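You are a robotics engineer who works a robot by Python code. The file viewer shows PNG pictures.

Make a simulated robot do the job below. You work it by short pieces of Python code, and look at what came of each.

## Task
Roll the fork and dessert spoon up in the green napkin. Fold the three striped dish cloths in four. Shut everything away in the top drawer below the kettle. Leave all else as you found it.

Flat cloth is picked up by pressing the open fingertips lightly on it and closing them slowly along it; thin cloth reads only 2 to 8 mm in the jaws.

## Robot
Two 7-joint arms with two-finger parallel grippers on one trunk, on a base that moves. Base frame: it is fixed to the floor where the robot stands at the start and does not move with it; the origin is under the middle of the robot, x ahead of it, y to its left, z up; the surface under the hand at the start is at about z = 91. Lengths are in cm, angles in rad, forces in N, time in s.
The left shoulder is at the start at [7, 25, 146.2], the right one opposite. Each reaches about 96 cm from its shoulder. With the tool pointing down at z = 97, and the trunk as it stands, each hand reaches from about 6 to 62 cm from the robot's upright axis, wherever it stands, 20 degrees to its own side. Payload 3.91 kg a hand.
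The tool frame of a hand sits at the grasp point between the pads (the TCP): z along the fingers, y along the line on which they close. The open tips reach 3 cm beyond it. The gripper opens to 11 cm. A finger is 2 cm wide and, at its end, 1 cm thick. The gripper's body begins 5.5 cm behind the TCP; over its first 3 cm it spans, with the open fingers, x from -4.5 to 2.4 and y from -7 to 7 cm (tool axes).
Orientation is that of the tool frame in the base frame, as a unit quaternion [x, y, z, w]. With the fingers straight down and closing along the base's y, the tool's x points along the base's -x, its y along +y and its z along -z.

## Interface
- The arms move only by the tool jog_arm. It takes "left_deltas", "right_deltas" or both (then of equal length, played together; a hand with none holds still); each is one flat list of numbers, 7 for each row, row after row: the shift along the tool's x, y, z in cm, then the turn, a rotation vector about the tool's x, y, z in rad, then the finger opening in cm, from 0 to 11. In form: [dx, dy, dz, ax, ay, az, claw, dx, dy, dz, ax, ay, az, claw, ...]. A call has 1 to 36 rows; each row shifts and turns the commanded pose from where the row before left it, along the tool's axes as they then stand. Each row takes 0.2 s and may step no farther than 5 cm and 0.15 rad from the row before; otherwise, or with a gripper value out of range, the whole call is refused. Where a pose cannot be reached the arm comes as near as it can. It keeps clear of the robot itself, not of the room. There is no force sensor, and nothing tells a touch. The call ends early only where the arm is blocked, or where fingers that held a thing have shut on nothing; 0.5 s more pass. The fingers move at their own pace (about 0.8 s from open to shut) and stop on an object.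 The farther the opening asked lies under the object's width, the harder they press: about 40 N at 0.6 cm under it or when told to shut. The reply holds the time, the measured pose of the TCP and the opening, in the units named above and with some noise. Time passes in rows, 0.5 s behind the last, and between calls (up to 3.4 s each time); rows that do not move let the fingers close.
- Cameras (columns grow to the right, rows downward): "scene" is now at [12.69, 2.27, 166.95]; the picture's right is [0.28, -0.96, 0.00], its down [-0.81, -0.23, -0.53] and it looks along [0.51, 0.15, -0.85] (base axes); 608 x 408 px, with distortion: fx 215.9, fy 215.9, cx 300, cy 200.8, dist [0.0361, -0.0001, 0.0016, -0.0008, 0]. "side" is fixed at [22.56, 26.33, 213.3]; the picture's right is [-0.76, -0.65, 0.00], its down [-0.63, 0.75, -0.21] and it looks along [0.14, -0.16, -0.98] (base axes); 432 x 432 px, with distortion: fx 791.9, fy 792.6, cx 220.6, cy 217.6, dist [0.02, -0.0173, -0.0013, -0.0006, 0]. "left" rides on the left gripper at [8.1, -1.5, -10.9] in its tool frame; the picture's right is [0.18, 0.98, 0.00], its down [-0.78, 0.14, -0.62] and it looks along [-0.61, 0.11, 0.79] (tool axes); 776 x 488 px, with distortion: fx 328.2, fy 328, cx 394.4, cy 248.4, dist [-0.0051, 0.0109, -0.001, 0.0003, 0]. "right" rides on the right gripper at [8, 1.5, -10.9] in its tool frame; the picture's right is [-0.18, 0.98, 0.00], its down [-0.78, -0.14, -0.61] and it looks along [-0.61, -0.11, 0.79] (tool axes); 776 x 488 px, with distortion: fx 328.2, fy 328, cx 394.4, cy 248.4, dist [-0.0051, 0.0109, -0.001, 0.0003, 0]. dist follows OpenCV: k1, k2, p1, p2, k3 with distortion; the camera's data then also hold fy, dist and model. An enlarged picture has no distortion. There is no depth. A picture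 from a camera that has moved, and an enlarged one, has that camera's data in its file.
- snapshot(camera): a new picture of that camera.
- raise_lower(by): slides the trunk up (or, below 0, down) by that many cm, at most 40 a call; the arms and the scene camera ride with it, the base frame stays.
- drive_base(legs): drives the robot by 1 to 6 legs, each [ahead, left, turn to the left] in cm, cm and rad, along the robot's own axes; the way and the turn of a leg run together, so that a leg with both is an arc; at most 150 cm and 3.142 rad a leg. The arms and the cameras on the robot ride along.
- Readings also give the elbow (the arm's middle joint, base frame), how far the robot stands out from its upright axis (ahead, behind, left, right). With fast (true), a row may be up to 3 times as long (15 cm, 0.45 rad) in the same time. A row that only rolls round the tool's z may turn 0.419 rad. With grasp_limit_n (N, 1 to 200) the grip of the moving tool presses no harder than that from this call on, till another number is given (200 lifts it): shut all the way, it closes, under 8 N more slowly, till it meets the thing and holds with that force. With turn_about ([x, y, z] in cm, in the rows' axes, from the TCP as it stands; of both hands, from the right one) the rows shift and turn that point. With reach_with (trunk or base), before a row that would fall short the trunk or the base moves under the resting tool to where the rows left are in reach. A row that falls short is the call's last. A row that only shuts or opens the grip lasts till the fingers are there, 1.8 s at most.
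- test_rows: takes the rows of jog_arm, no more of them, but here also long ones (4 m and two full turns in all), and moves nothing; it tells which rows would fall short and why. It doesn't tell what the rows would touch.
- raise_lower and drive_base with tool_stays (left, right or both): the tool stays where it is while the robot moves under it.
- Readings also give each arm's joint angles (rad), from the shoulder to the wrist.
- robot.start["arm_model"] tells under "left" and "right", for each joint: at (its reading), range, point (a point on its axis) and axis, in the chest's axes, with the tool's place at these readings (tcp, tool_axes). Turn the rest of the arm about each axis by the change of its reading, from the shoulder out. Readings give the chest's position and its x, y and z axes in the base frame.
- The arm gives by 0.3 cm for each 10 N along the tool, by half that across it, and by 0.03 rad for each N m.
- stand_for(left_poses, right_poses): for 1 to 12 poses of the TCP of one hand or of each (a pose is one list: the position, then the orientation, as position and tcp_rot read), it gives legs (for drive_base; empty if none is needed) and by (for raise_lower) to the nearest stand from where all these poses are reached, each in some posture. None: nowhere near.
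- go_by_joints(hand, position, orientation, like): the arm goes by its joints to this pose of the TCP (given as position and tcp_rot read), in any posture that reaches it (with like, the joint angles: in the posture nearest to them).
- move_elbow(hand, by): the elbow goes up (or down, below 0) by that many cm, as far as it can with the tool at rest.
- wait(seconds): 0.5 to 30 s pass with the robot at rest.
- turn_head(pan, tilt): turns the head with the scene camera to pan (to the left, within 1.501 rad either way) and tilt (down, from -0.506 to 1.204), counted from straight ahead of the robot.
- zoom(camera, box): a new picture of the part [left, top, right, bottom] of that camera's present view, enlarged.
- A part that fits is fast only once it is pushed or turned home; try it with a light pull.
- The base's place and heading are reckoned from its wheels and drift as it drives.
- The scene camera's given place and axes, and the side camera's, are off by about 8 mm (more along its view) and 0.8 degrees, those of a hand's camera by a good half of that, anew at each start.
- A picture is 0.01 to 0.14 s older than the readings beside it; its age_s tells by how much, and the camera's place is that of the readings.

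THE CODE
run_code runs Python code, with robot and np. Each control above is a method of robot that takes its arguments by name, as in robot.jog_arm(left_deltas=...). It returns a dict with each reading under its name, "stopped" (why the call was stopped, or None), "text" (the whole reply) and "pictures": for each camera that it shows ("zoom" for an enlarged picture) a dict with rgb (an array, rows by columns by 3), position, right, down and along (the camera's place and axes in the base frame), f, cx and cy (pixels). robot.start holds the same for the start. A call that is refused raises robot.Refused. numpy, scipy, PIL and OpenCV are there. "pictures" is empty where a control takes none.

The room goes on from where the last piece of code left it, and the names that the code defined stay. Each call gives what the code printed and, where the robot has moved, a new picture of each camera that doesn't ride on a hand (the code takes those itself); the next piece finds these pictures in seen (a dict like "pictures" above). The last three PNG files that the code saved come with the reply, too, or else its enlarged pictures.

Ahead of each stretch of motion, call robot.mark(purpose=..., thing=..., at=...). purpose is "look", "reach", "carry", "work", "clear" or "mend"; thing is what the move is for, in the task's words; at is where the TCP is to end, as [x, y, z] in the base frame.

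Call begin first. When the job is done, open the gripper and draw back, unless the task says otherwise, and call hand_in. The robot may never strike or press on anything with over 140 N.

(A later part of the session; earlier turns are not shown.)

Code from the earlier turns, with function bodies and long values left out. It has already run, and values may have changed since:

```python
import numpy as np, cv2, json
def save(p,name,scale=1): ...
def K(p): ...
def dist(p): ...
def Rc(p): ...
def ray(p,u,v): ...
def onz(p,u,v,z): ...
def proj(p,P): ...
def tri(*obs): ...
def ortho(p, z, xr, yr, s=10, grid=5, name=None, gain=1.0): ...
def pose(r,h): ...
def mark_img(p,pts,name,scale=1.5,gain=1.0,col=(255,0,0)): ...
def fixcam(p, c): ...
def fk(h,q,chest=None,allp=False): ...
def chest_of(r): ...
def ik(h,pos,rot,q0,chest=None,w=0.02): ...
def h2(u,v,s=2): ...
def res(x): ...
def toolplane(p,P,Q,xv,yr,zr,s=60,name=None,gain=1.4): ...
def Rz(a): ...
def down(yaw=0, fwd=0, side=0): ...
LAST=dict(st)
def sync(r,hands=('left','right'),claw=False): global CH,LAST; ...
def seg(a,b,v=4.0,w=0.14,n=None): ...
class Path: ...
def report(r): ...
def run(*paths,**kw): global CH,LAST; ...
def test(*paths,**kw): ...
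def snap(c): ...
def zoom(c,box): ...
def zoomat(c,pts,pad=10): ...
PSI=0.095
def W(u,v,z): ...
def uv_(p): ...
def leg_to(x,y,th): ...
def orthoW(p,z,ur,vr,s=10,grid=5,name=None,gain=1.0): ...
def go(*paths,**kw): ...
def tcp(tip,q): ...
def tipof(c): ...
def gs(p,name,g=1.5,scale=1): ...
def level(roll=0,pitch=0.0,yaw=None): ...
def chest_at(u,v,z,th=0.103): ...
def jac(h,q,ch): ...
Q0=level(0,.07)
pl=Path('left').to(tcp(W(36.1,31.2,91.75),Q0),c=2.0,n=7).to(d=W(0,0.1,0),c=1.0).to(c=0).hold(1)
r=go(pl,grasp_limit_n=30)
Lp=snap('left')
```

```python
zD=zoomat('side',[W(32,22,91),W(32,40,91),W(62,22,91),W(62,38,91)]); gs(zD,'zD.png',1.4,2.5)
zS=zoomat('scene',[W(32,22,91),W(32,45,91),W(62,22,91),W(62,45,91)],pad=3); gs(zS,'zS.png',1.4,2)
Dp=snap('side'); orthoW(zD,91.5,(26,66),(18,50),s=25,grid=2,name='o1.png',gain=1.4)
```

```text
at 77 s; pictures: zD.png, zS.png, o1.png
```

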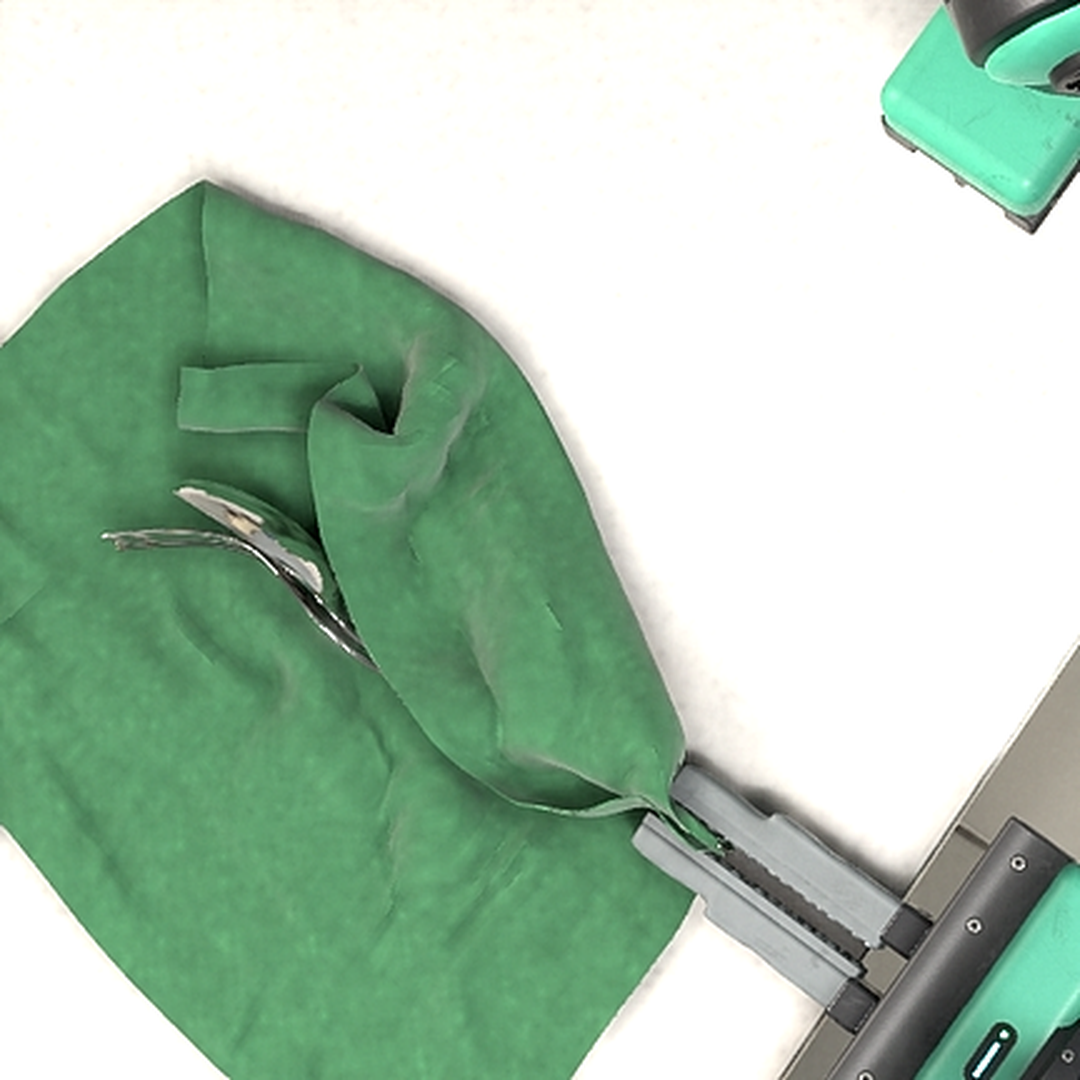

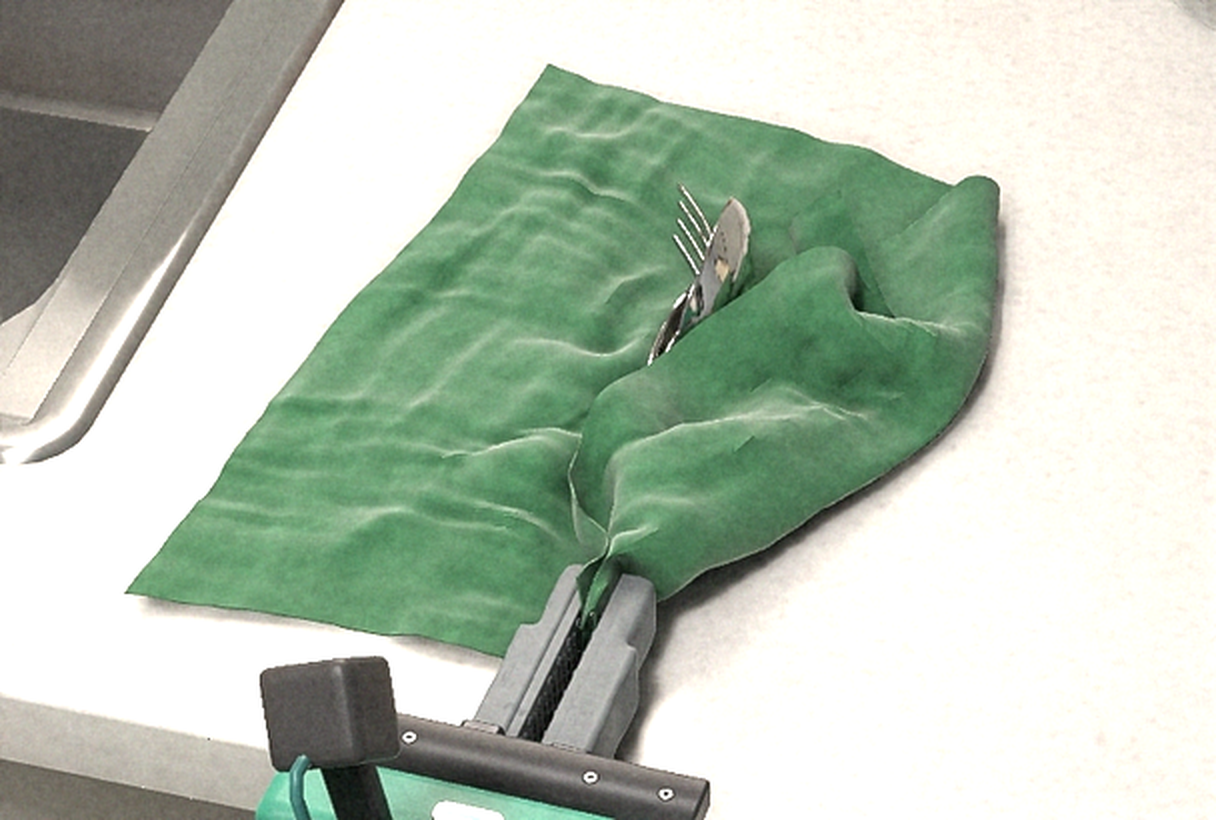

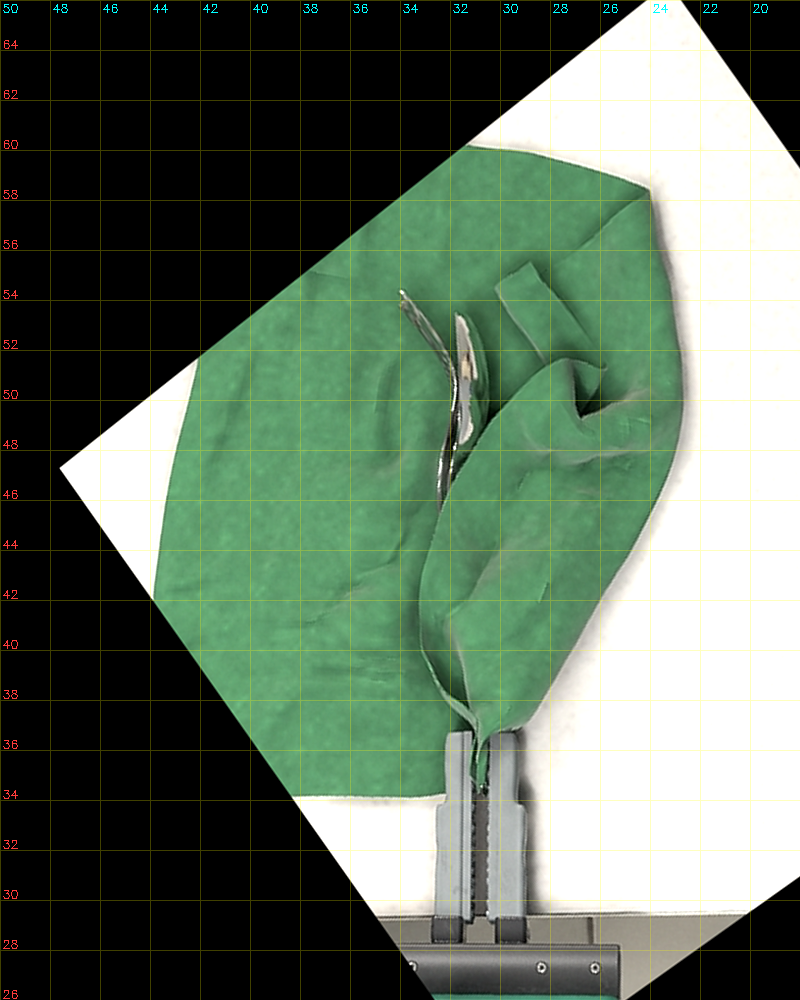

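```python
def shift(p,d):
    q=dict(p); q['position']=np.array(p['position'],float)+np.array(d,float); return q
OFFD=W(-0.65,0.5,0)
zDs=shift(zD,OFFD); zL=zoom('left',[250,30,560,300])
def T3(n,*o):
    X,e=tri(*o); print(n,uv_(X).round(1),e); return X
T3('spoon tip',(zDs,*h2(177,491,2.5)),(zS,*h2(734,198)),(zL,*h2(551,73,1.5)))
T3('top tine',(zDs,*h2(104,537,2.5)),(zS,*h2(682,186)),(zL,*h2(468,91,1.5)))
T3('far fold',(zDs,*h2(205,181,2.5)),(zS,*h2(992,180)),(zL,*h2(728,128,1.5)))
T3('crumple peak',(zDs,*h2(325,400,2.5)),(zS,*h2(825,247)),(zL,*h2(655,114,1.5)))
T3('crumple notch',(zDs,*h2(392,434,2.5)),(zS,*h2(855,312)))
T3('finger tip',(zDs,*h2(648,812,2.5)),(zS,*h2(583,566)),(zL,*h2(552,386,1.5)))
for n,u_,v_ in(('tail far',549,65),('tail near',127,593)): print(n,uv_(onz(zS,*h2(u_,v_),91.1)).round(1))
```

```text
spoon tip [52.1 32.1 94.1] [0.05, 0.05, 0.02]
top tine [53.4 34.4 93. ] [0.11, 0.21, 0.17]
far fold [57.6 25.  92.3] [0.45, 0.1, 0.48]
crumple peak [50.4 28.5 94. ] [0.89, 0.32, 0.63]
crumple notch [48.2 27.2 93.8] [0.05, 0.05]
finger tip [35.9 31.7 93.1] [0.16, 0.27, 0.17]
tail far [61.4 41.6 91.1]
tail near [33.3 45.4 91.1]
at 77 s; pictures: 147_zoom.png
```

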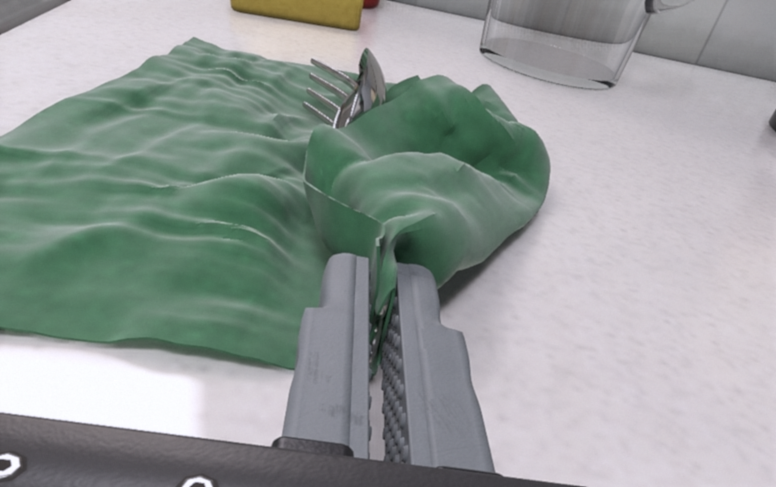

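```python
robot.mark(purpose='mend',thing='green napkin',at=list(W(51,28,95)))
pl=Path('left').to(d=W(-0.5,0,0.7),v=0.5); r=go(pl)
B=W(-21,13,0); th=PSI+0.25
ch=(B+np.array([0.8*np.cos(th),0.8*np.sin(th),124.2]),Rz(th).as_matrix())
for h,tp,Q in(('right',W(51,28,92),down(PSI+0.3,fwd=0.35)),('right',W(56,35,93),down(PSI+0.3,fwd=0.45)),('left',W(35.6,31.3,92.5),Q0)):
    q,e=ik(h,tcp(tp,Q),Q,np.array(LAST[h+'_joint angles']),ch,w=0.3); print(h,q.round(2),round(e,2),uv_(fk(h,q,ch,True)[2][3]).round(0))
print(uv_(fk('right',LAST['right_joint angles'],ch)[0]))
r=robot.drive_base(legs=[leg_to(B[0],B[1],th)],tool_stays='left'); sync(r); report(r)
Rp=snap('right'); gs(Rp,'R.png',1.3,1.5)
zS=zoomat('scene',[W(32,22,91),W(32,45,91),W(62,22,91),W(62,45,91)],pad=3); gs(zS,'zS.png',1.4,2)
```

```text
left pos [29.57 34.3  92.62] err [ 0.08  0.05 -0.04] rot err 0.006 grip 0.53 q [0.709, 0.827, -1.386, 1.969, -0.724, -1.147, -1.388] elbow [-8.71, 62.9, 102.78]
right pos [ 37.09  11.34 103.84] err [-0.02 -0.08 -0.03] rot err 0.000 grip 5.02 q [1.189, 0.178, -0.984, 1.351, 1.051, -1.944, 0.962] elbow [18.11, -18.29, 110.5]
t 78.3 stopped None base [-29.25, 7.63, 0.102] chest [-28.48, 7.61, 124.23]
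right [ 1.09  0.22 -1.12  1.31  0.76 -1.53  0.87] 0.0 [ 28.  -7. 107.]
right [ 1.19  0.04 -1.16  0.99  0.71 -1.36  0.82] 0.0 [ 29.   0. 110.]
left [ 0.72  0.58 -1.48  1.97 -0.76 -1.14 -1.51] 0.0 [-3. 64. 98.]
[ 43.85267335  26.331274   104.3723719 ]
left pos [29.34 34.48 92.61] err [0. 0. 0.] rot err 0.000 grip 0.53 q [0.721, 0.581, -1.489, 1.983, -0.766, -1.152, -1.522] elbow [-9.3, 63.6, 98.4]
right pos [ 41.22  30.7  103.86] err [0. 0. 0.] rot err 0.000 grip 5.02 q [1.19, 0.178, -0.984, 1.353, 1.051, -1.946, 0.963] elbow [30.21, -2.61, 110.4]
t 80.9 stopped None base [-21.78, 10.77, 0.352] chest [-21.4, 10.93, 124.14]
at 81 s; pictures: scene, side, R.png, zS.png
```

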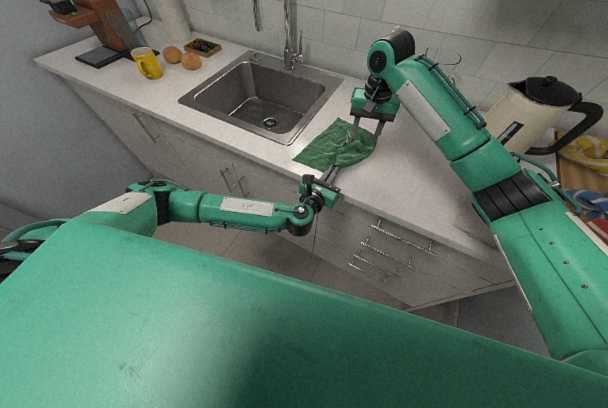

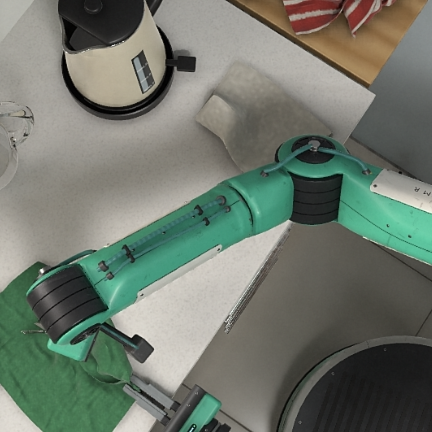

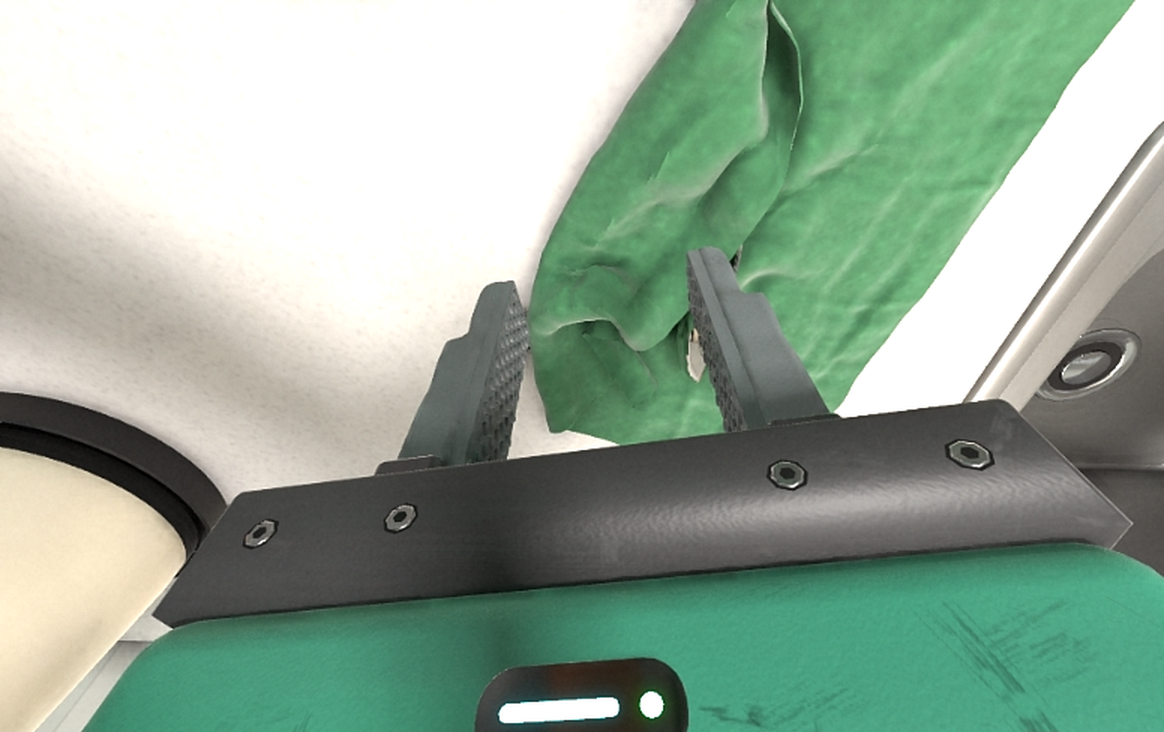

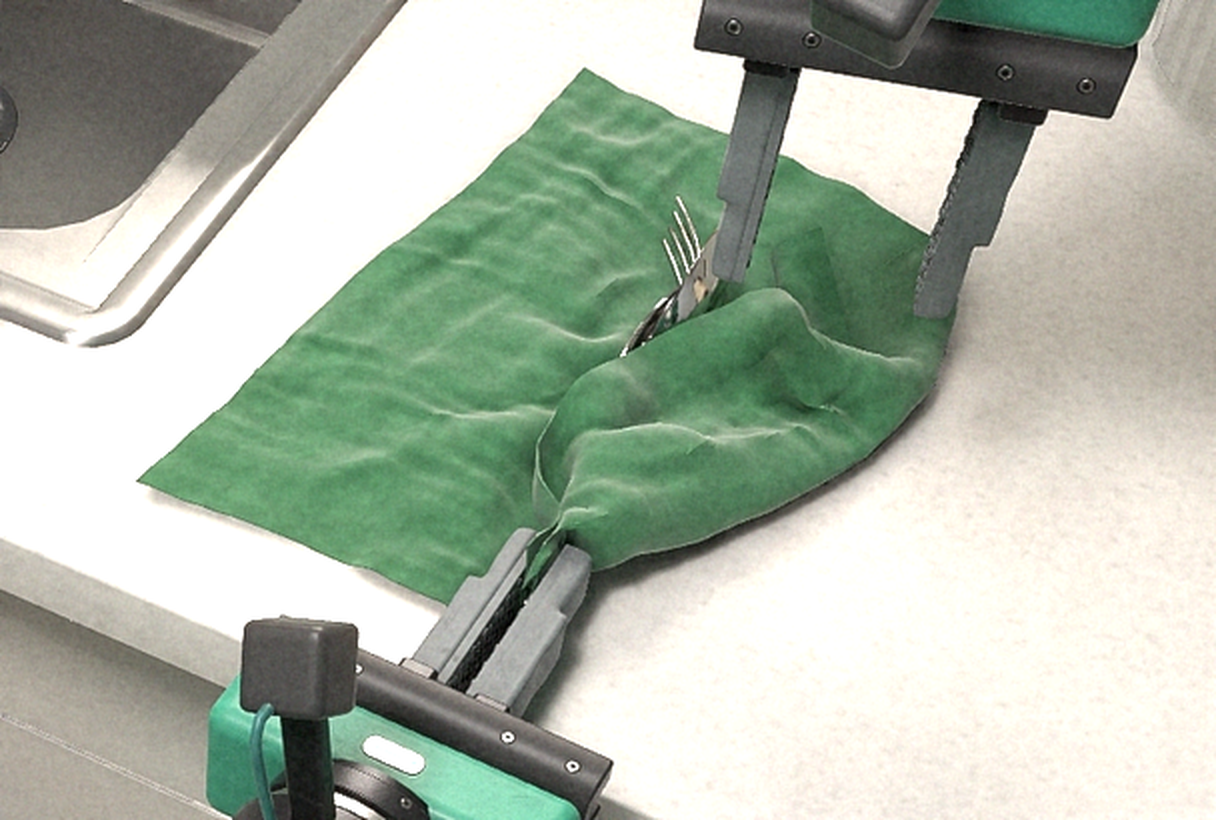

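```python
zR=zoom('right',[340,140,520,300]); gs(zR,'R.png',1.2,1.6)
orthoW(Rp,91.6,(36,62),(18,46),s=30,grid=1,name='o1.png',gain=1.2)
zS=zoomat('scene',[W(44,22,91),W(44,35,91),W(60,22,91),W(60,35,94)],pad=2); gs(zS,'zS.png',1.6,2)
```

```text
at 81 s; pictures: R.png, o1.png, zS.png
```

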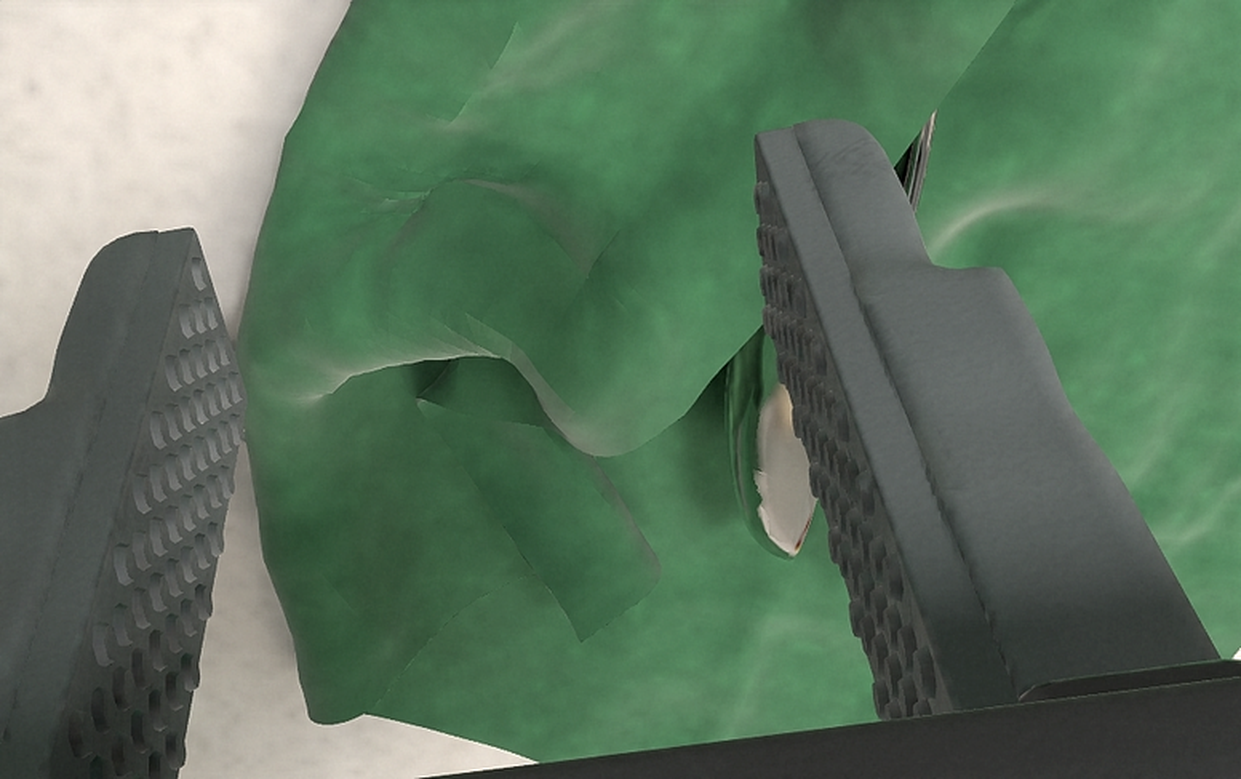

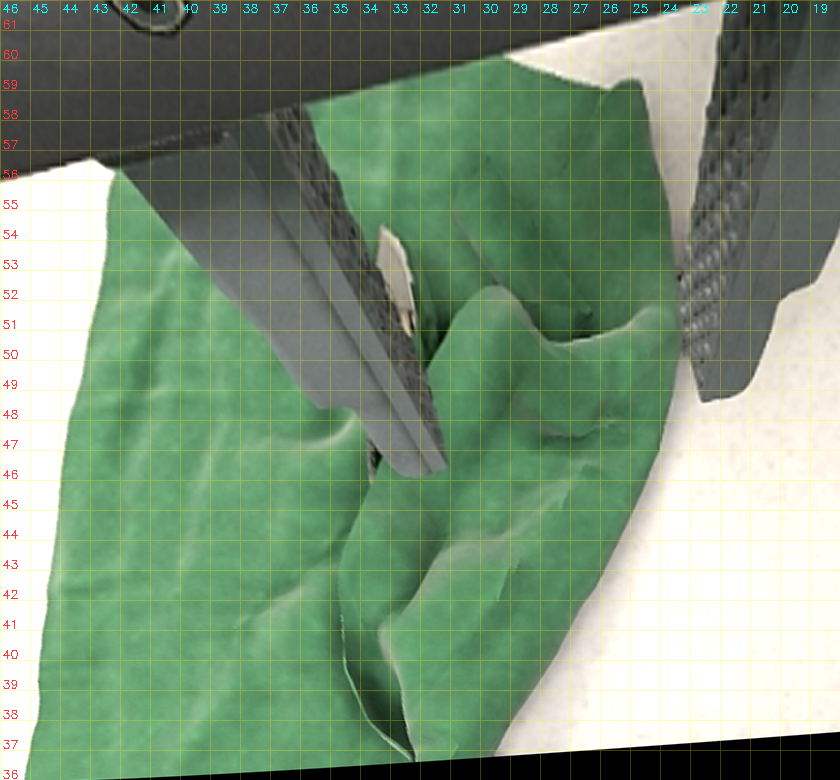

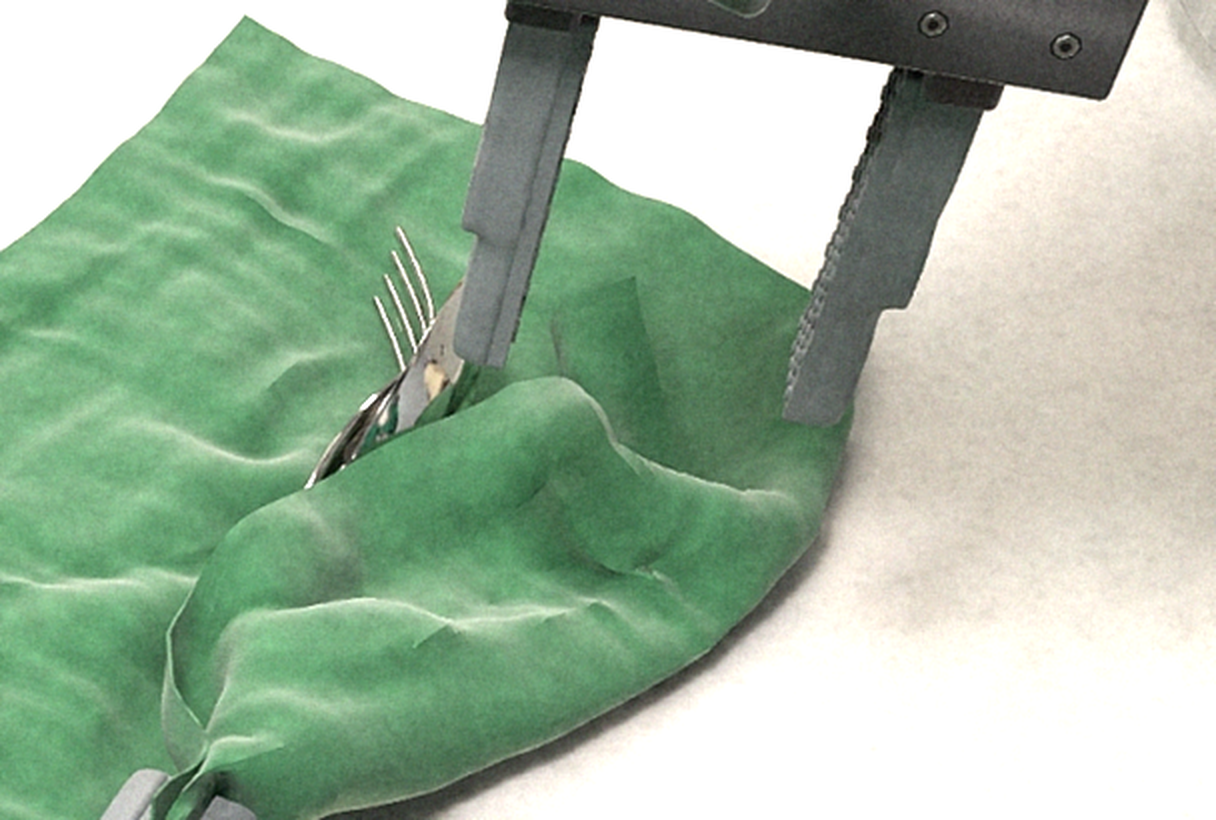

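```python
zL=zoom('left',[330,30,480,140]); gs(zL,'L.png',1.3,1.6)
T3('tab c1',(zR,*h2(582,640,1.6)),(zS,*h2(636,277)))
T3('tab c1 side',(zR,*h2(582,640,1.6)),(zS,*h2(636,277)),(zDs,*h2(182,368,2.5)))
T3('tab c2 side',(zR,*h2(660,578,1.6)),(zDs,*h2(179,428,2.5)))
T3('tab root',(zR,*h2(418,401,1.6)),(zDs,*h2(360,366,2.5)))
T3('far fold',(zR,*h2(310,718,1.6)),(zDs,*h2(205,181,2.5)))
T3('peak',(zR,*h2(600,455,1.6)),(zS,*h2(555,378)))
T3('flap far edge',(zR,*h2(490,594,1.6)),(zDs,*h2(207,330,2.5)))
```

```text
tab c1 [57.4 30.1 90.9] [0.23, 0.23]
tab c1 side [54.3 29.4 93.8] [0.39, 0.44, 0.21]
tab c2 side [53.3 30.6 93.8] [0.08, 0.08]
tab root [50.1 26.3 93.8] [0.02, 0.02]
far fold [57.1 24.7 93.7] [0.1, 0.1]
peak [52.4 30.  91.7] [0.48, 0.48]
flap far edge [54.6 27.9 93. ] [0.09, 0.09]
at 81 s; pictures: L.png
```

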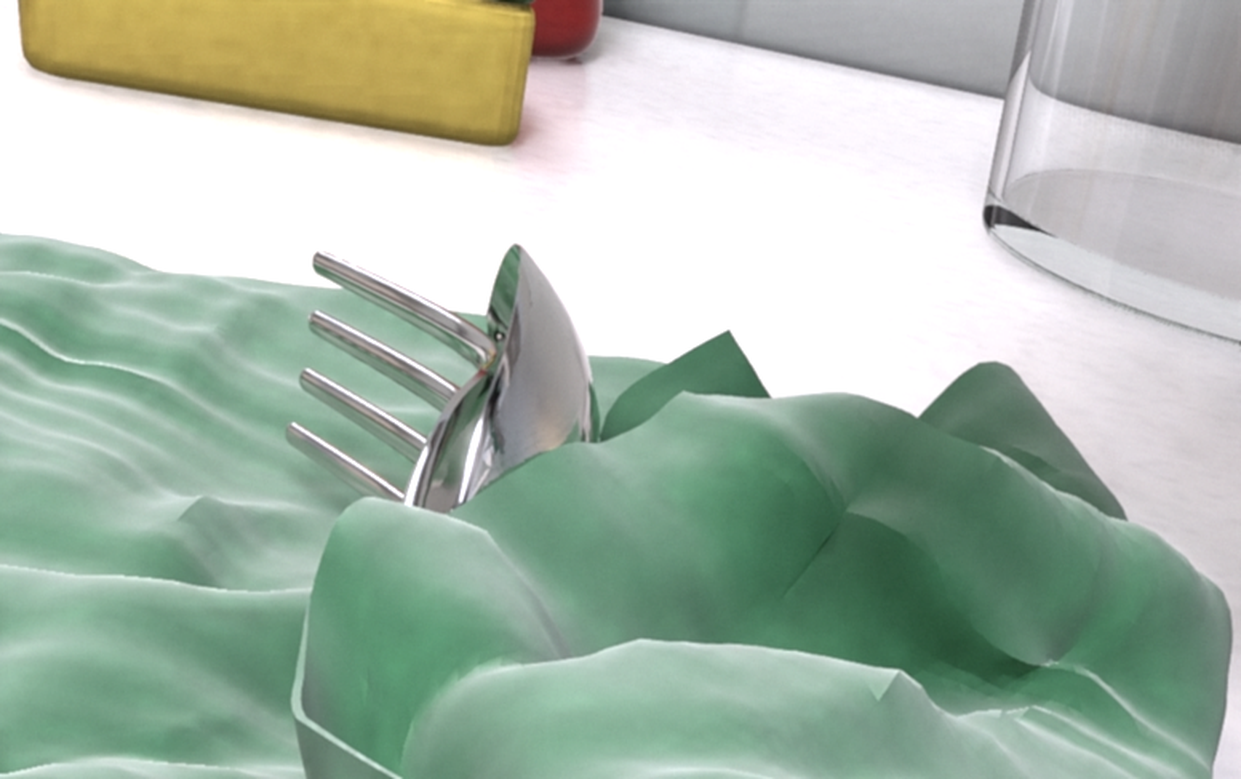

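```python
T3('tab c1',(zR,*h2(582,640,1.6)),(zS,*h2(636,277)),(zL,*h2(729,331,1.6)))
T3('tab c1 LR',(zR,*h2(582,640,1.6)),(zL,*h2(729,331,1.6)))
T3('tab c1 LD',(zDs,*h2(182,368,2.5)),(zL,*h2(729,331,1.6)))
T3('tab c2 LR',(zR,*h2(660,578,1.6)),(zL,*h2(606,420,1.6)))
T3('spoon tip LR',(zR,*h2(794,556,1.6)),(zL,*h2(516,244,1.6)))
T3('tine LS',(zS,*h2(400,228)),(zL,*h2(316,262,1.6)))
T3('tine low LS',(zS,*h2(376,298)),(zL,*h2(290,432,1.6)))
T3('far fold LR',(zR,*h2(320,722,1.6)),(zL,*h2(995,362,1.6)))
Dp=snap('side'); print(Dp['rgb'].shape)
gs(zoomat('side',[W(50,22,91),W(50,36,91),W(62,22,91),W(62,36,91)]),'zD.png',1.4,2)
```

```text
tab c1 [55.7 29.8 92.5] [0.27, 0.33, 0.06]
tab c1 LR [56.  29.6 92.5] [0.04, 0.04]
tab c1 LD [54.5 29.5 92.8] [0.28, 0.28]
tab c2 LR [55.4 31.1 91.3] [0.02, 0.02]
spoon tip LR [52.8 32.6 93.8] [0.01, 0.01]
tine LS [53.6 35.  93. ] [0.04, 0.04]
tine low LS [53.5 35.2 91. ] [0.06, 0.06]
far fold LR [59.2 25.2 91.9] [0.32, 0.32]
(432, 432, 3)
at 81 s; pictures: zD.png
```

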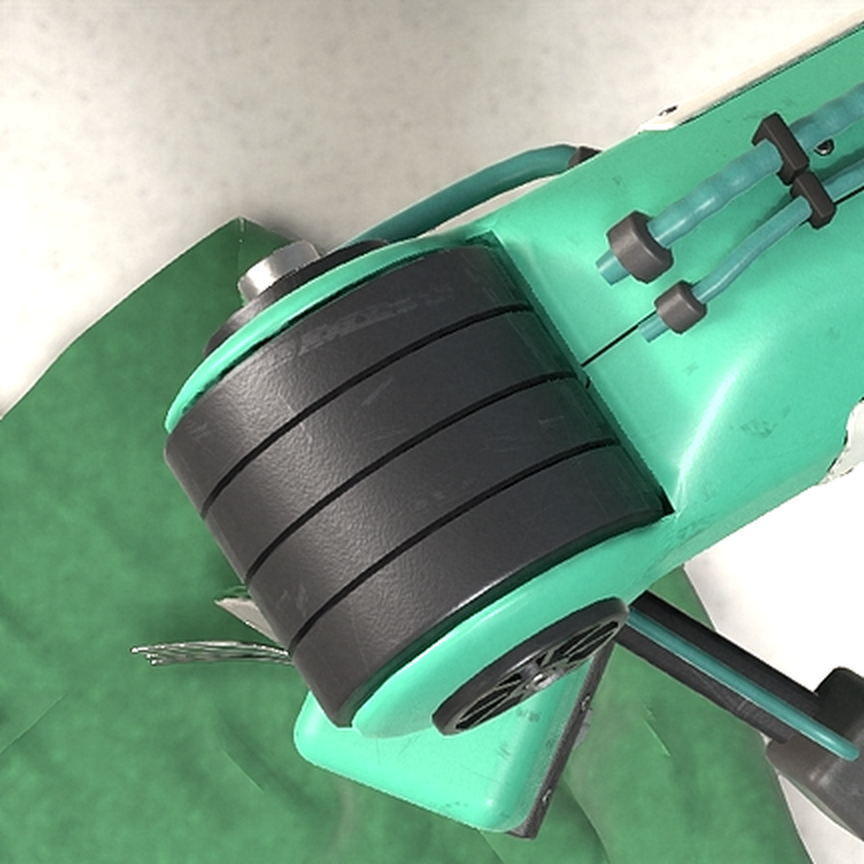

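```python
Qr=down(PSI+0.5,fwd=0.25)
pr=Path('right').curve([tcp(W(54,29,101),Qr),tcp(W(55.8,30.1,98),Qr),tcp(W(55.8,30.1,94.0),Qr)],q=Qr,c=3.2,v=3)
r=go(pr)
zR2=zoom('right',[320,120,500,290]); gs(zR2,'R.png',1.3,1.6)
zL2=zoom('left',[330,0,500,140]); gs(zL2,'L.png',1.3,1.6)
```

```text
left pos [29.36 34.55 92.62] err [0.02 0.07 0.01] rot err 0.000 grip 0.53 q [0.723, 0.583, -1.489, 1.983, -0.764, -1.152, -1.522] elbow [-9.3, 63.6, 98.4]
right pos [52.12 34.91 96.89] err [ 0.04  0.07 -0.02] rot err 0.007 grip 3.22 q [1.241, 0.127, -1.145, 0.997, 0.962, -1.475, 0.529] elbow [30.19, -0.3, 111.99]
t 82.7 stopped None base [-21.79, 10.77, 0.352] chest [-21.37, 10.99, 124.12]
at 83 s; pictures: scene, side, R.png, L.png
```

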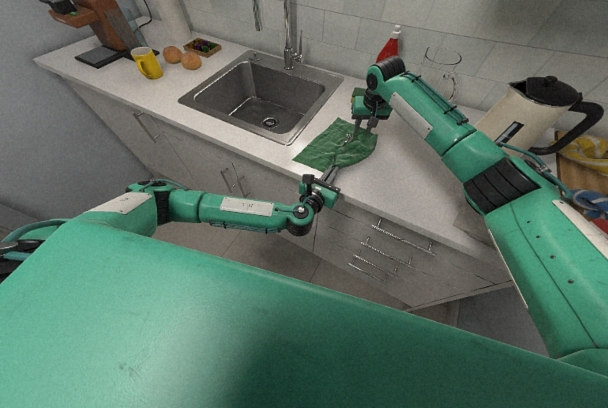

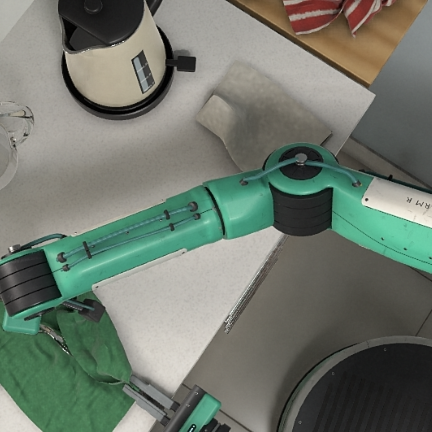

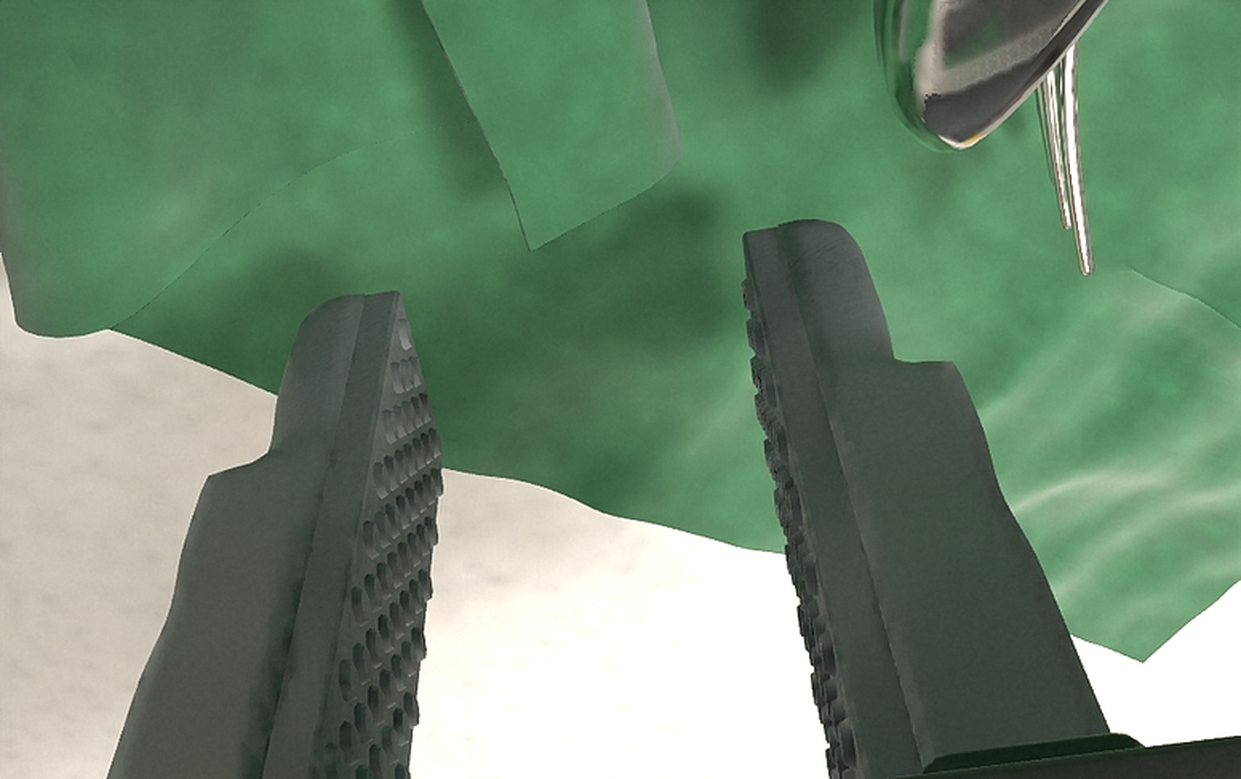

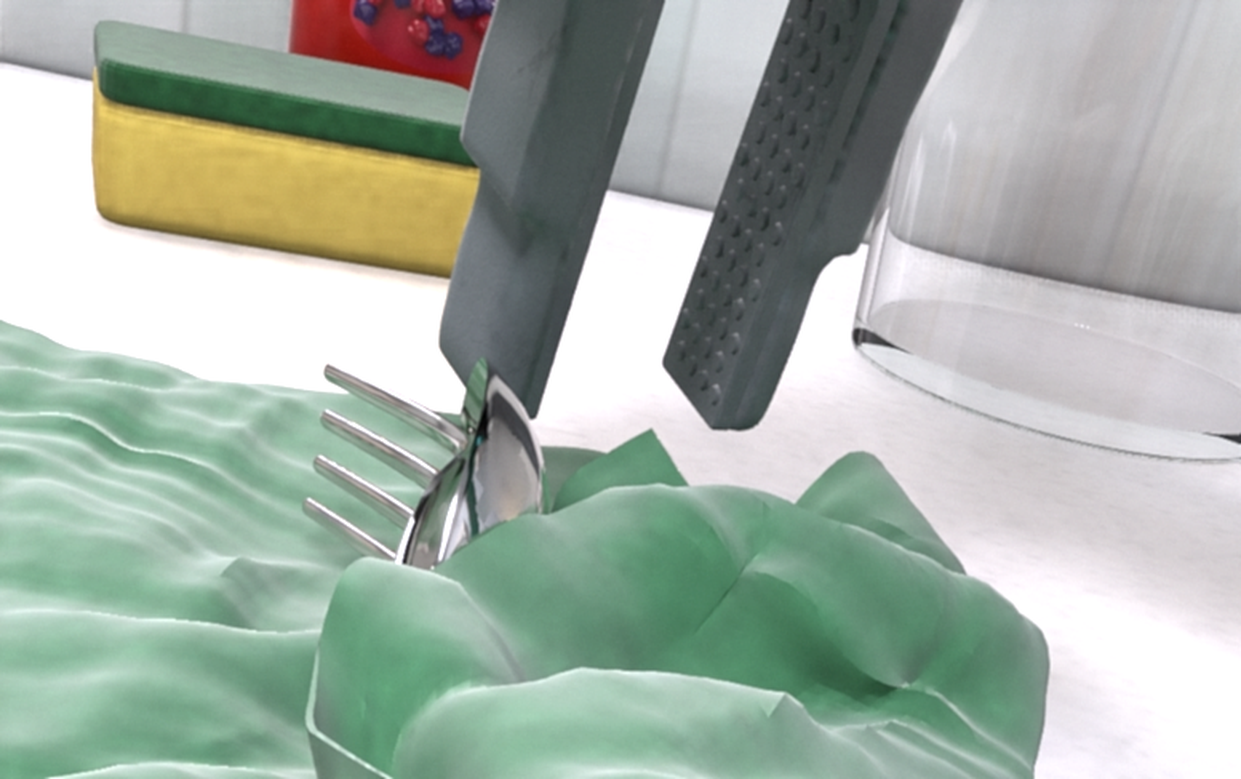

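```python
c1=T3('c1',(zR,*h2(582,640,1.6)),(zR2,*h2(531,250,1.6)))
c2=T3('c2',(zR,*h2(660,575,1.6)),(zR2,*h2(680,160,1.6)))
sp=T3('spoon',(zR,*h2(794,556,1.6)),(zR2,*h2(958,148,1.6)))
T3('base edge',(zR,*h2(362,714,1.6)),(zR2,*h2(108,329,1.6)))
T3('c1 LR2',(zL2,*h2(652,430,1.6)),(zR2,*h2(531,250,1.6)))
P,Q=pose(LAST,'right')
for X in(c1,c2,sp): print(Q.inv().apply(X-P).round(2))
```

```text
c1 [55.4 29.5 93.1] [0.01, 0.01]
c2 [54.6 30.9 92.2] [0.02, 0.02]
spoon [52.8 32.6 93.8] [0.02, 0.02]
base edge [57.7 25.6 93. ] [0.05, 0.05]
c1 LR2 [55.9 29.7 92.5] [0.0, 0.0]
[ 0.88 -0.39  3.65]
[1.17 1.19 4.53]
[1.55 3.63 2.83]
at 83 s; pictures: none, as the robot has not moved
```

```python
pr=Path('right').to(tcp(W(55.0,29.8,92.6),Qr),c=3.0,v=1.0).to(tcp(W(54.95,29.8,91.6),Qr),v=0.5).hold(1).to(d=[0,0,0.02],c=1.2).to(c=0)
r=go(pr)
zR2=zoom('right',[320,120,500,290]); gs(zR2,'R.png',1.3,1.3)
zL2=zoom('left',[330,0,500,140]); gs(zL2,'L.png',1.3,1.3)
```

```text
left pos [29.35 34.55 92.63] err [0.01 0.07 0.02] rot err 0.000 grip 0.53 q [0.723, 0.581, -1.489, 1.981, -0.764, -1.15, -1.522] elbow [-9.3, 63.6, 98.4]
right pos [51.27 34.53 94.75] err [0.01 0.07 0.22] rot err 0.005 grip 0.18 q [1.204, 0.141, -1.154, 1.03, 0.937, -1.457, 0.546] elbow [29.89, -1.03, 110.59]
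t 89.9 stopped None base [-21.79, 10.77, 0.352] chest [-21.42, 10.97, 124.12]
at 90 s; pictures: scene, side, R.png, L.png
```

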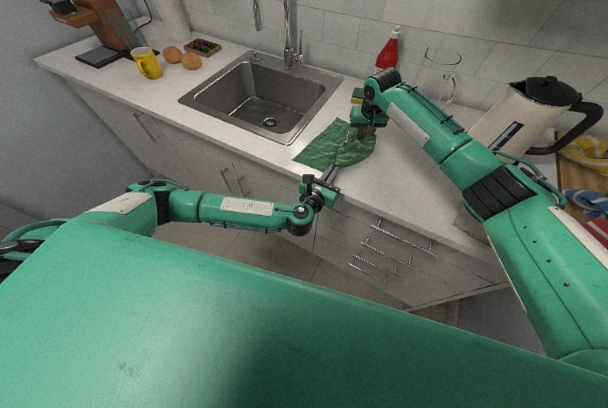

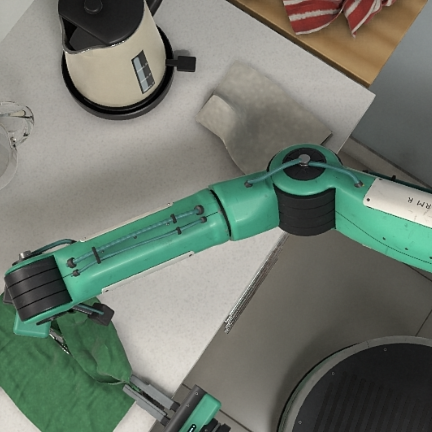

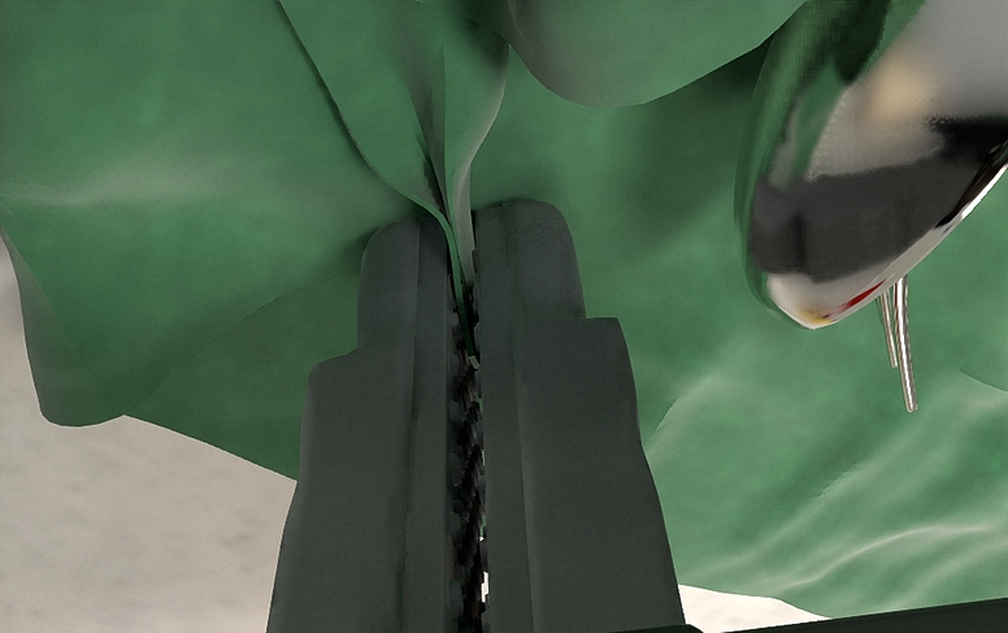

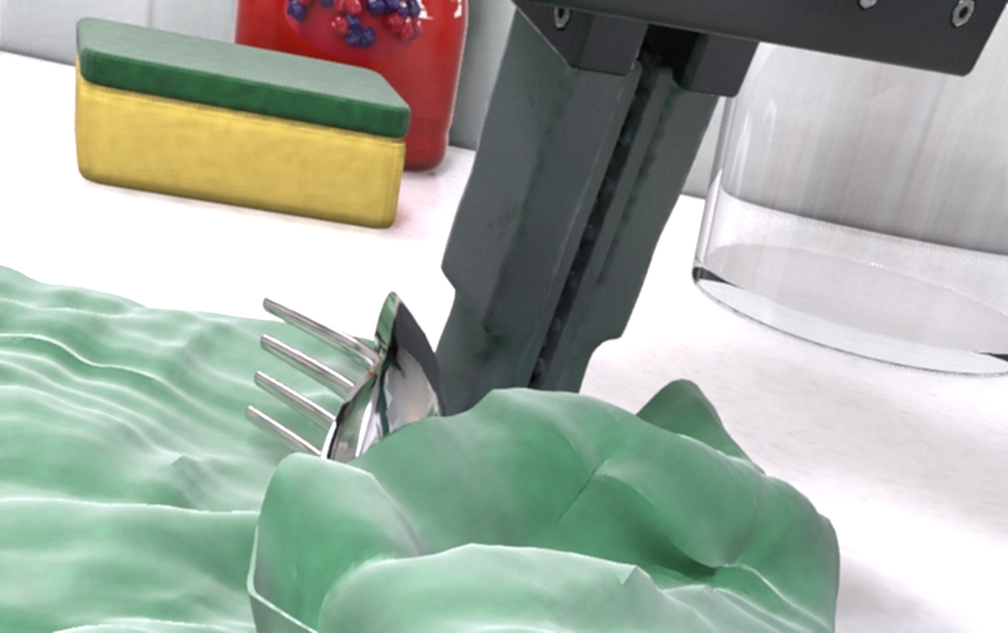

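```python
pr=Path('right').curve([tcp(W(55.5,29.5,95),Qr),tcp(W(58.2,29.5,97.5),Qr)],v=1.3)
r=go(pr)
zR2=zoom('right',[200,0,600,290]); gs(zR2,'R.png',1.3,1.3)
zL2=zoom('left',[250,0,560,260]); gs(zL2,'L.png',1.3,1.5)
zS=zoomat('scene',[W(32,22,91),W(32,45,91),W(62,22,98),W(62,45,91)],pad=3); gs(zS,'zS.png',1.4,2)
```

```text
left pos [29.38 34.55 92.61] err [0.04 0.07 0.  ] rot err 0.002 grip 0.53 q [0.721, 0.581, -1.489, 1.981, -0.766, -1.152, -1.52] elbow [-9.3, 63.6, 98.4]
right pos [ 54.53  34.58 100.35] err [ 0.01  0.11 -0.06] rot err 0.006 grip 0.18 q [1.307, 0.11, -1.133, 0.911, 0.995, -1.492, 0.464] elbow [30.7, 0.6, 114.59]
t 91.5 stopped None base [-21.79, 10.77, 0.352] chest [-21.35, 11.01, 124.17]
at 92 s; pictures: scene, side, R.png, L.png, zS.png
```

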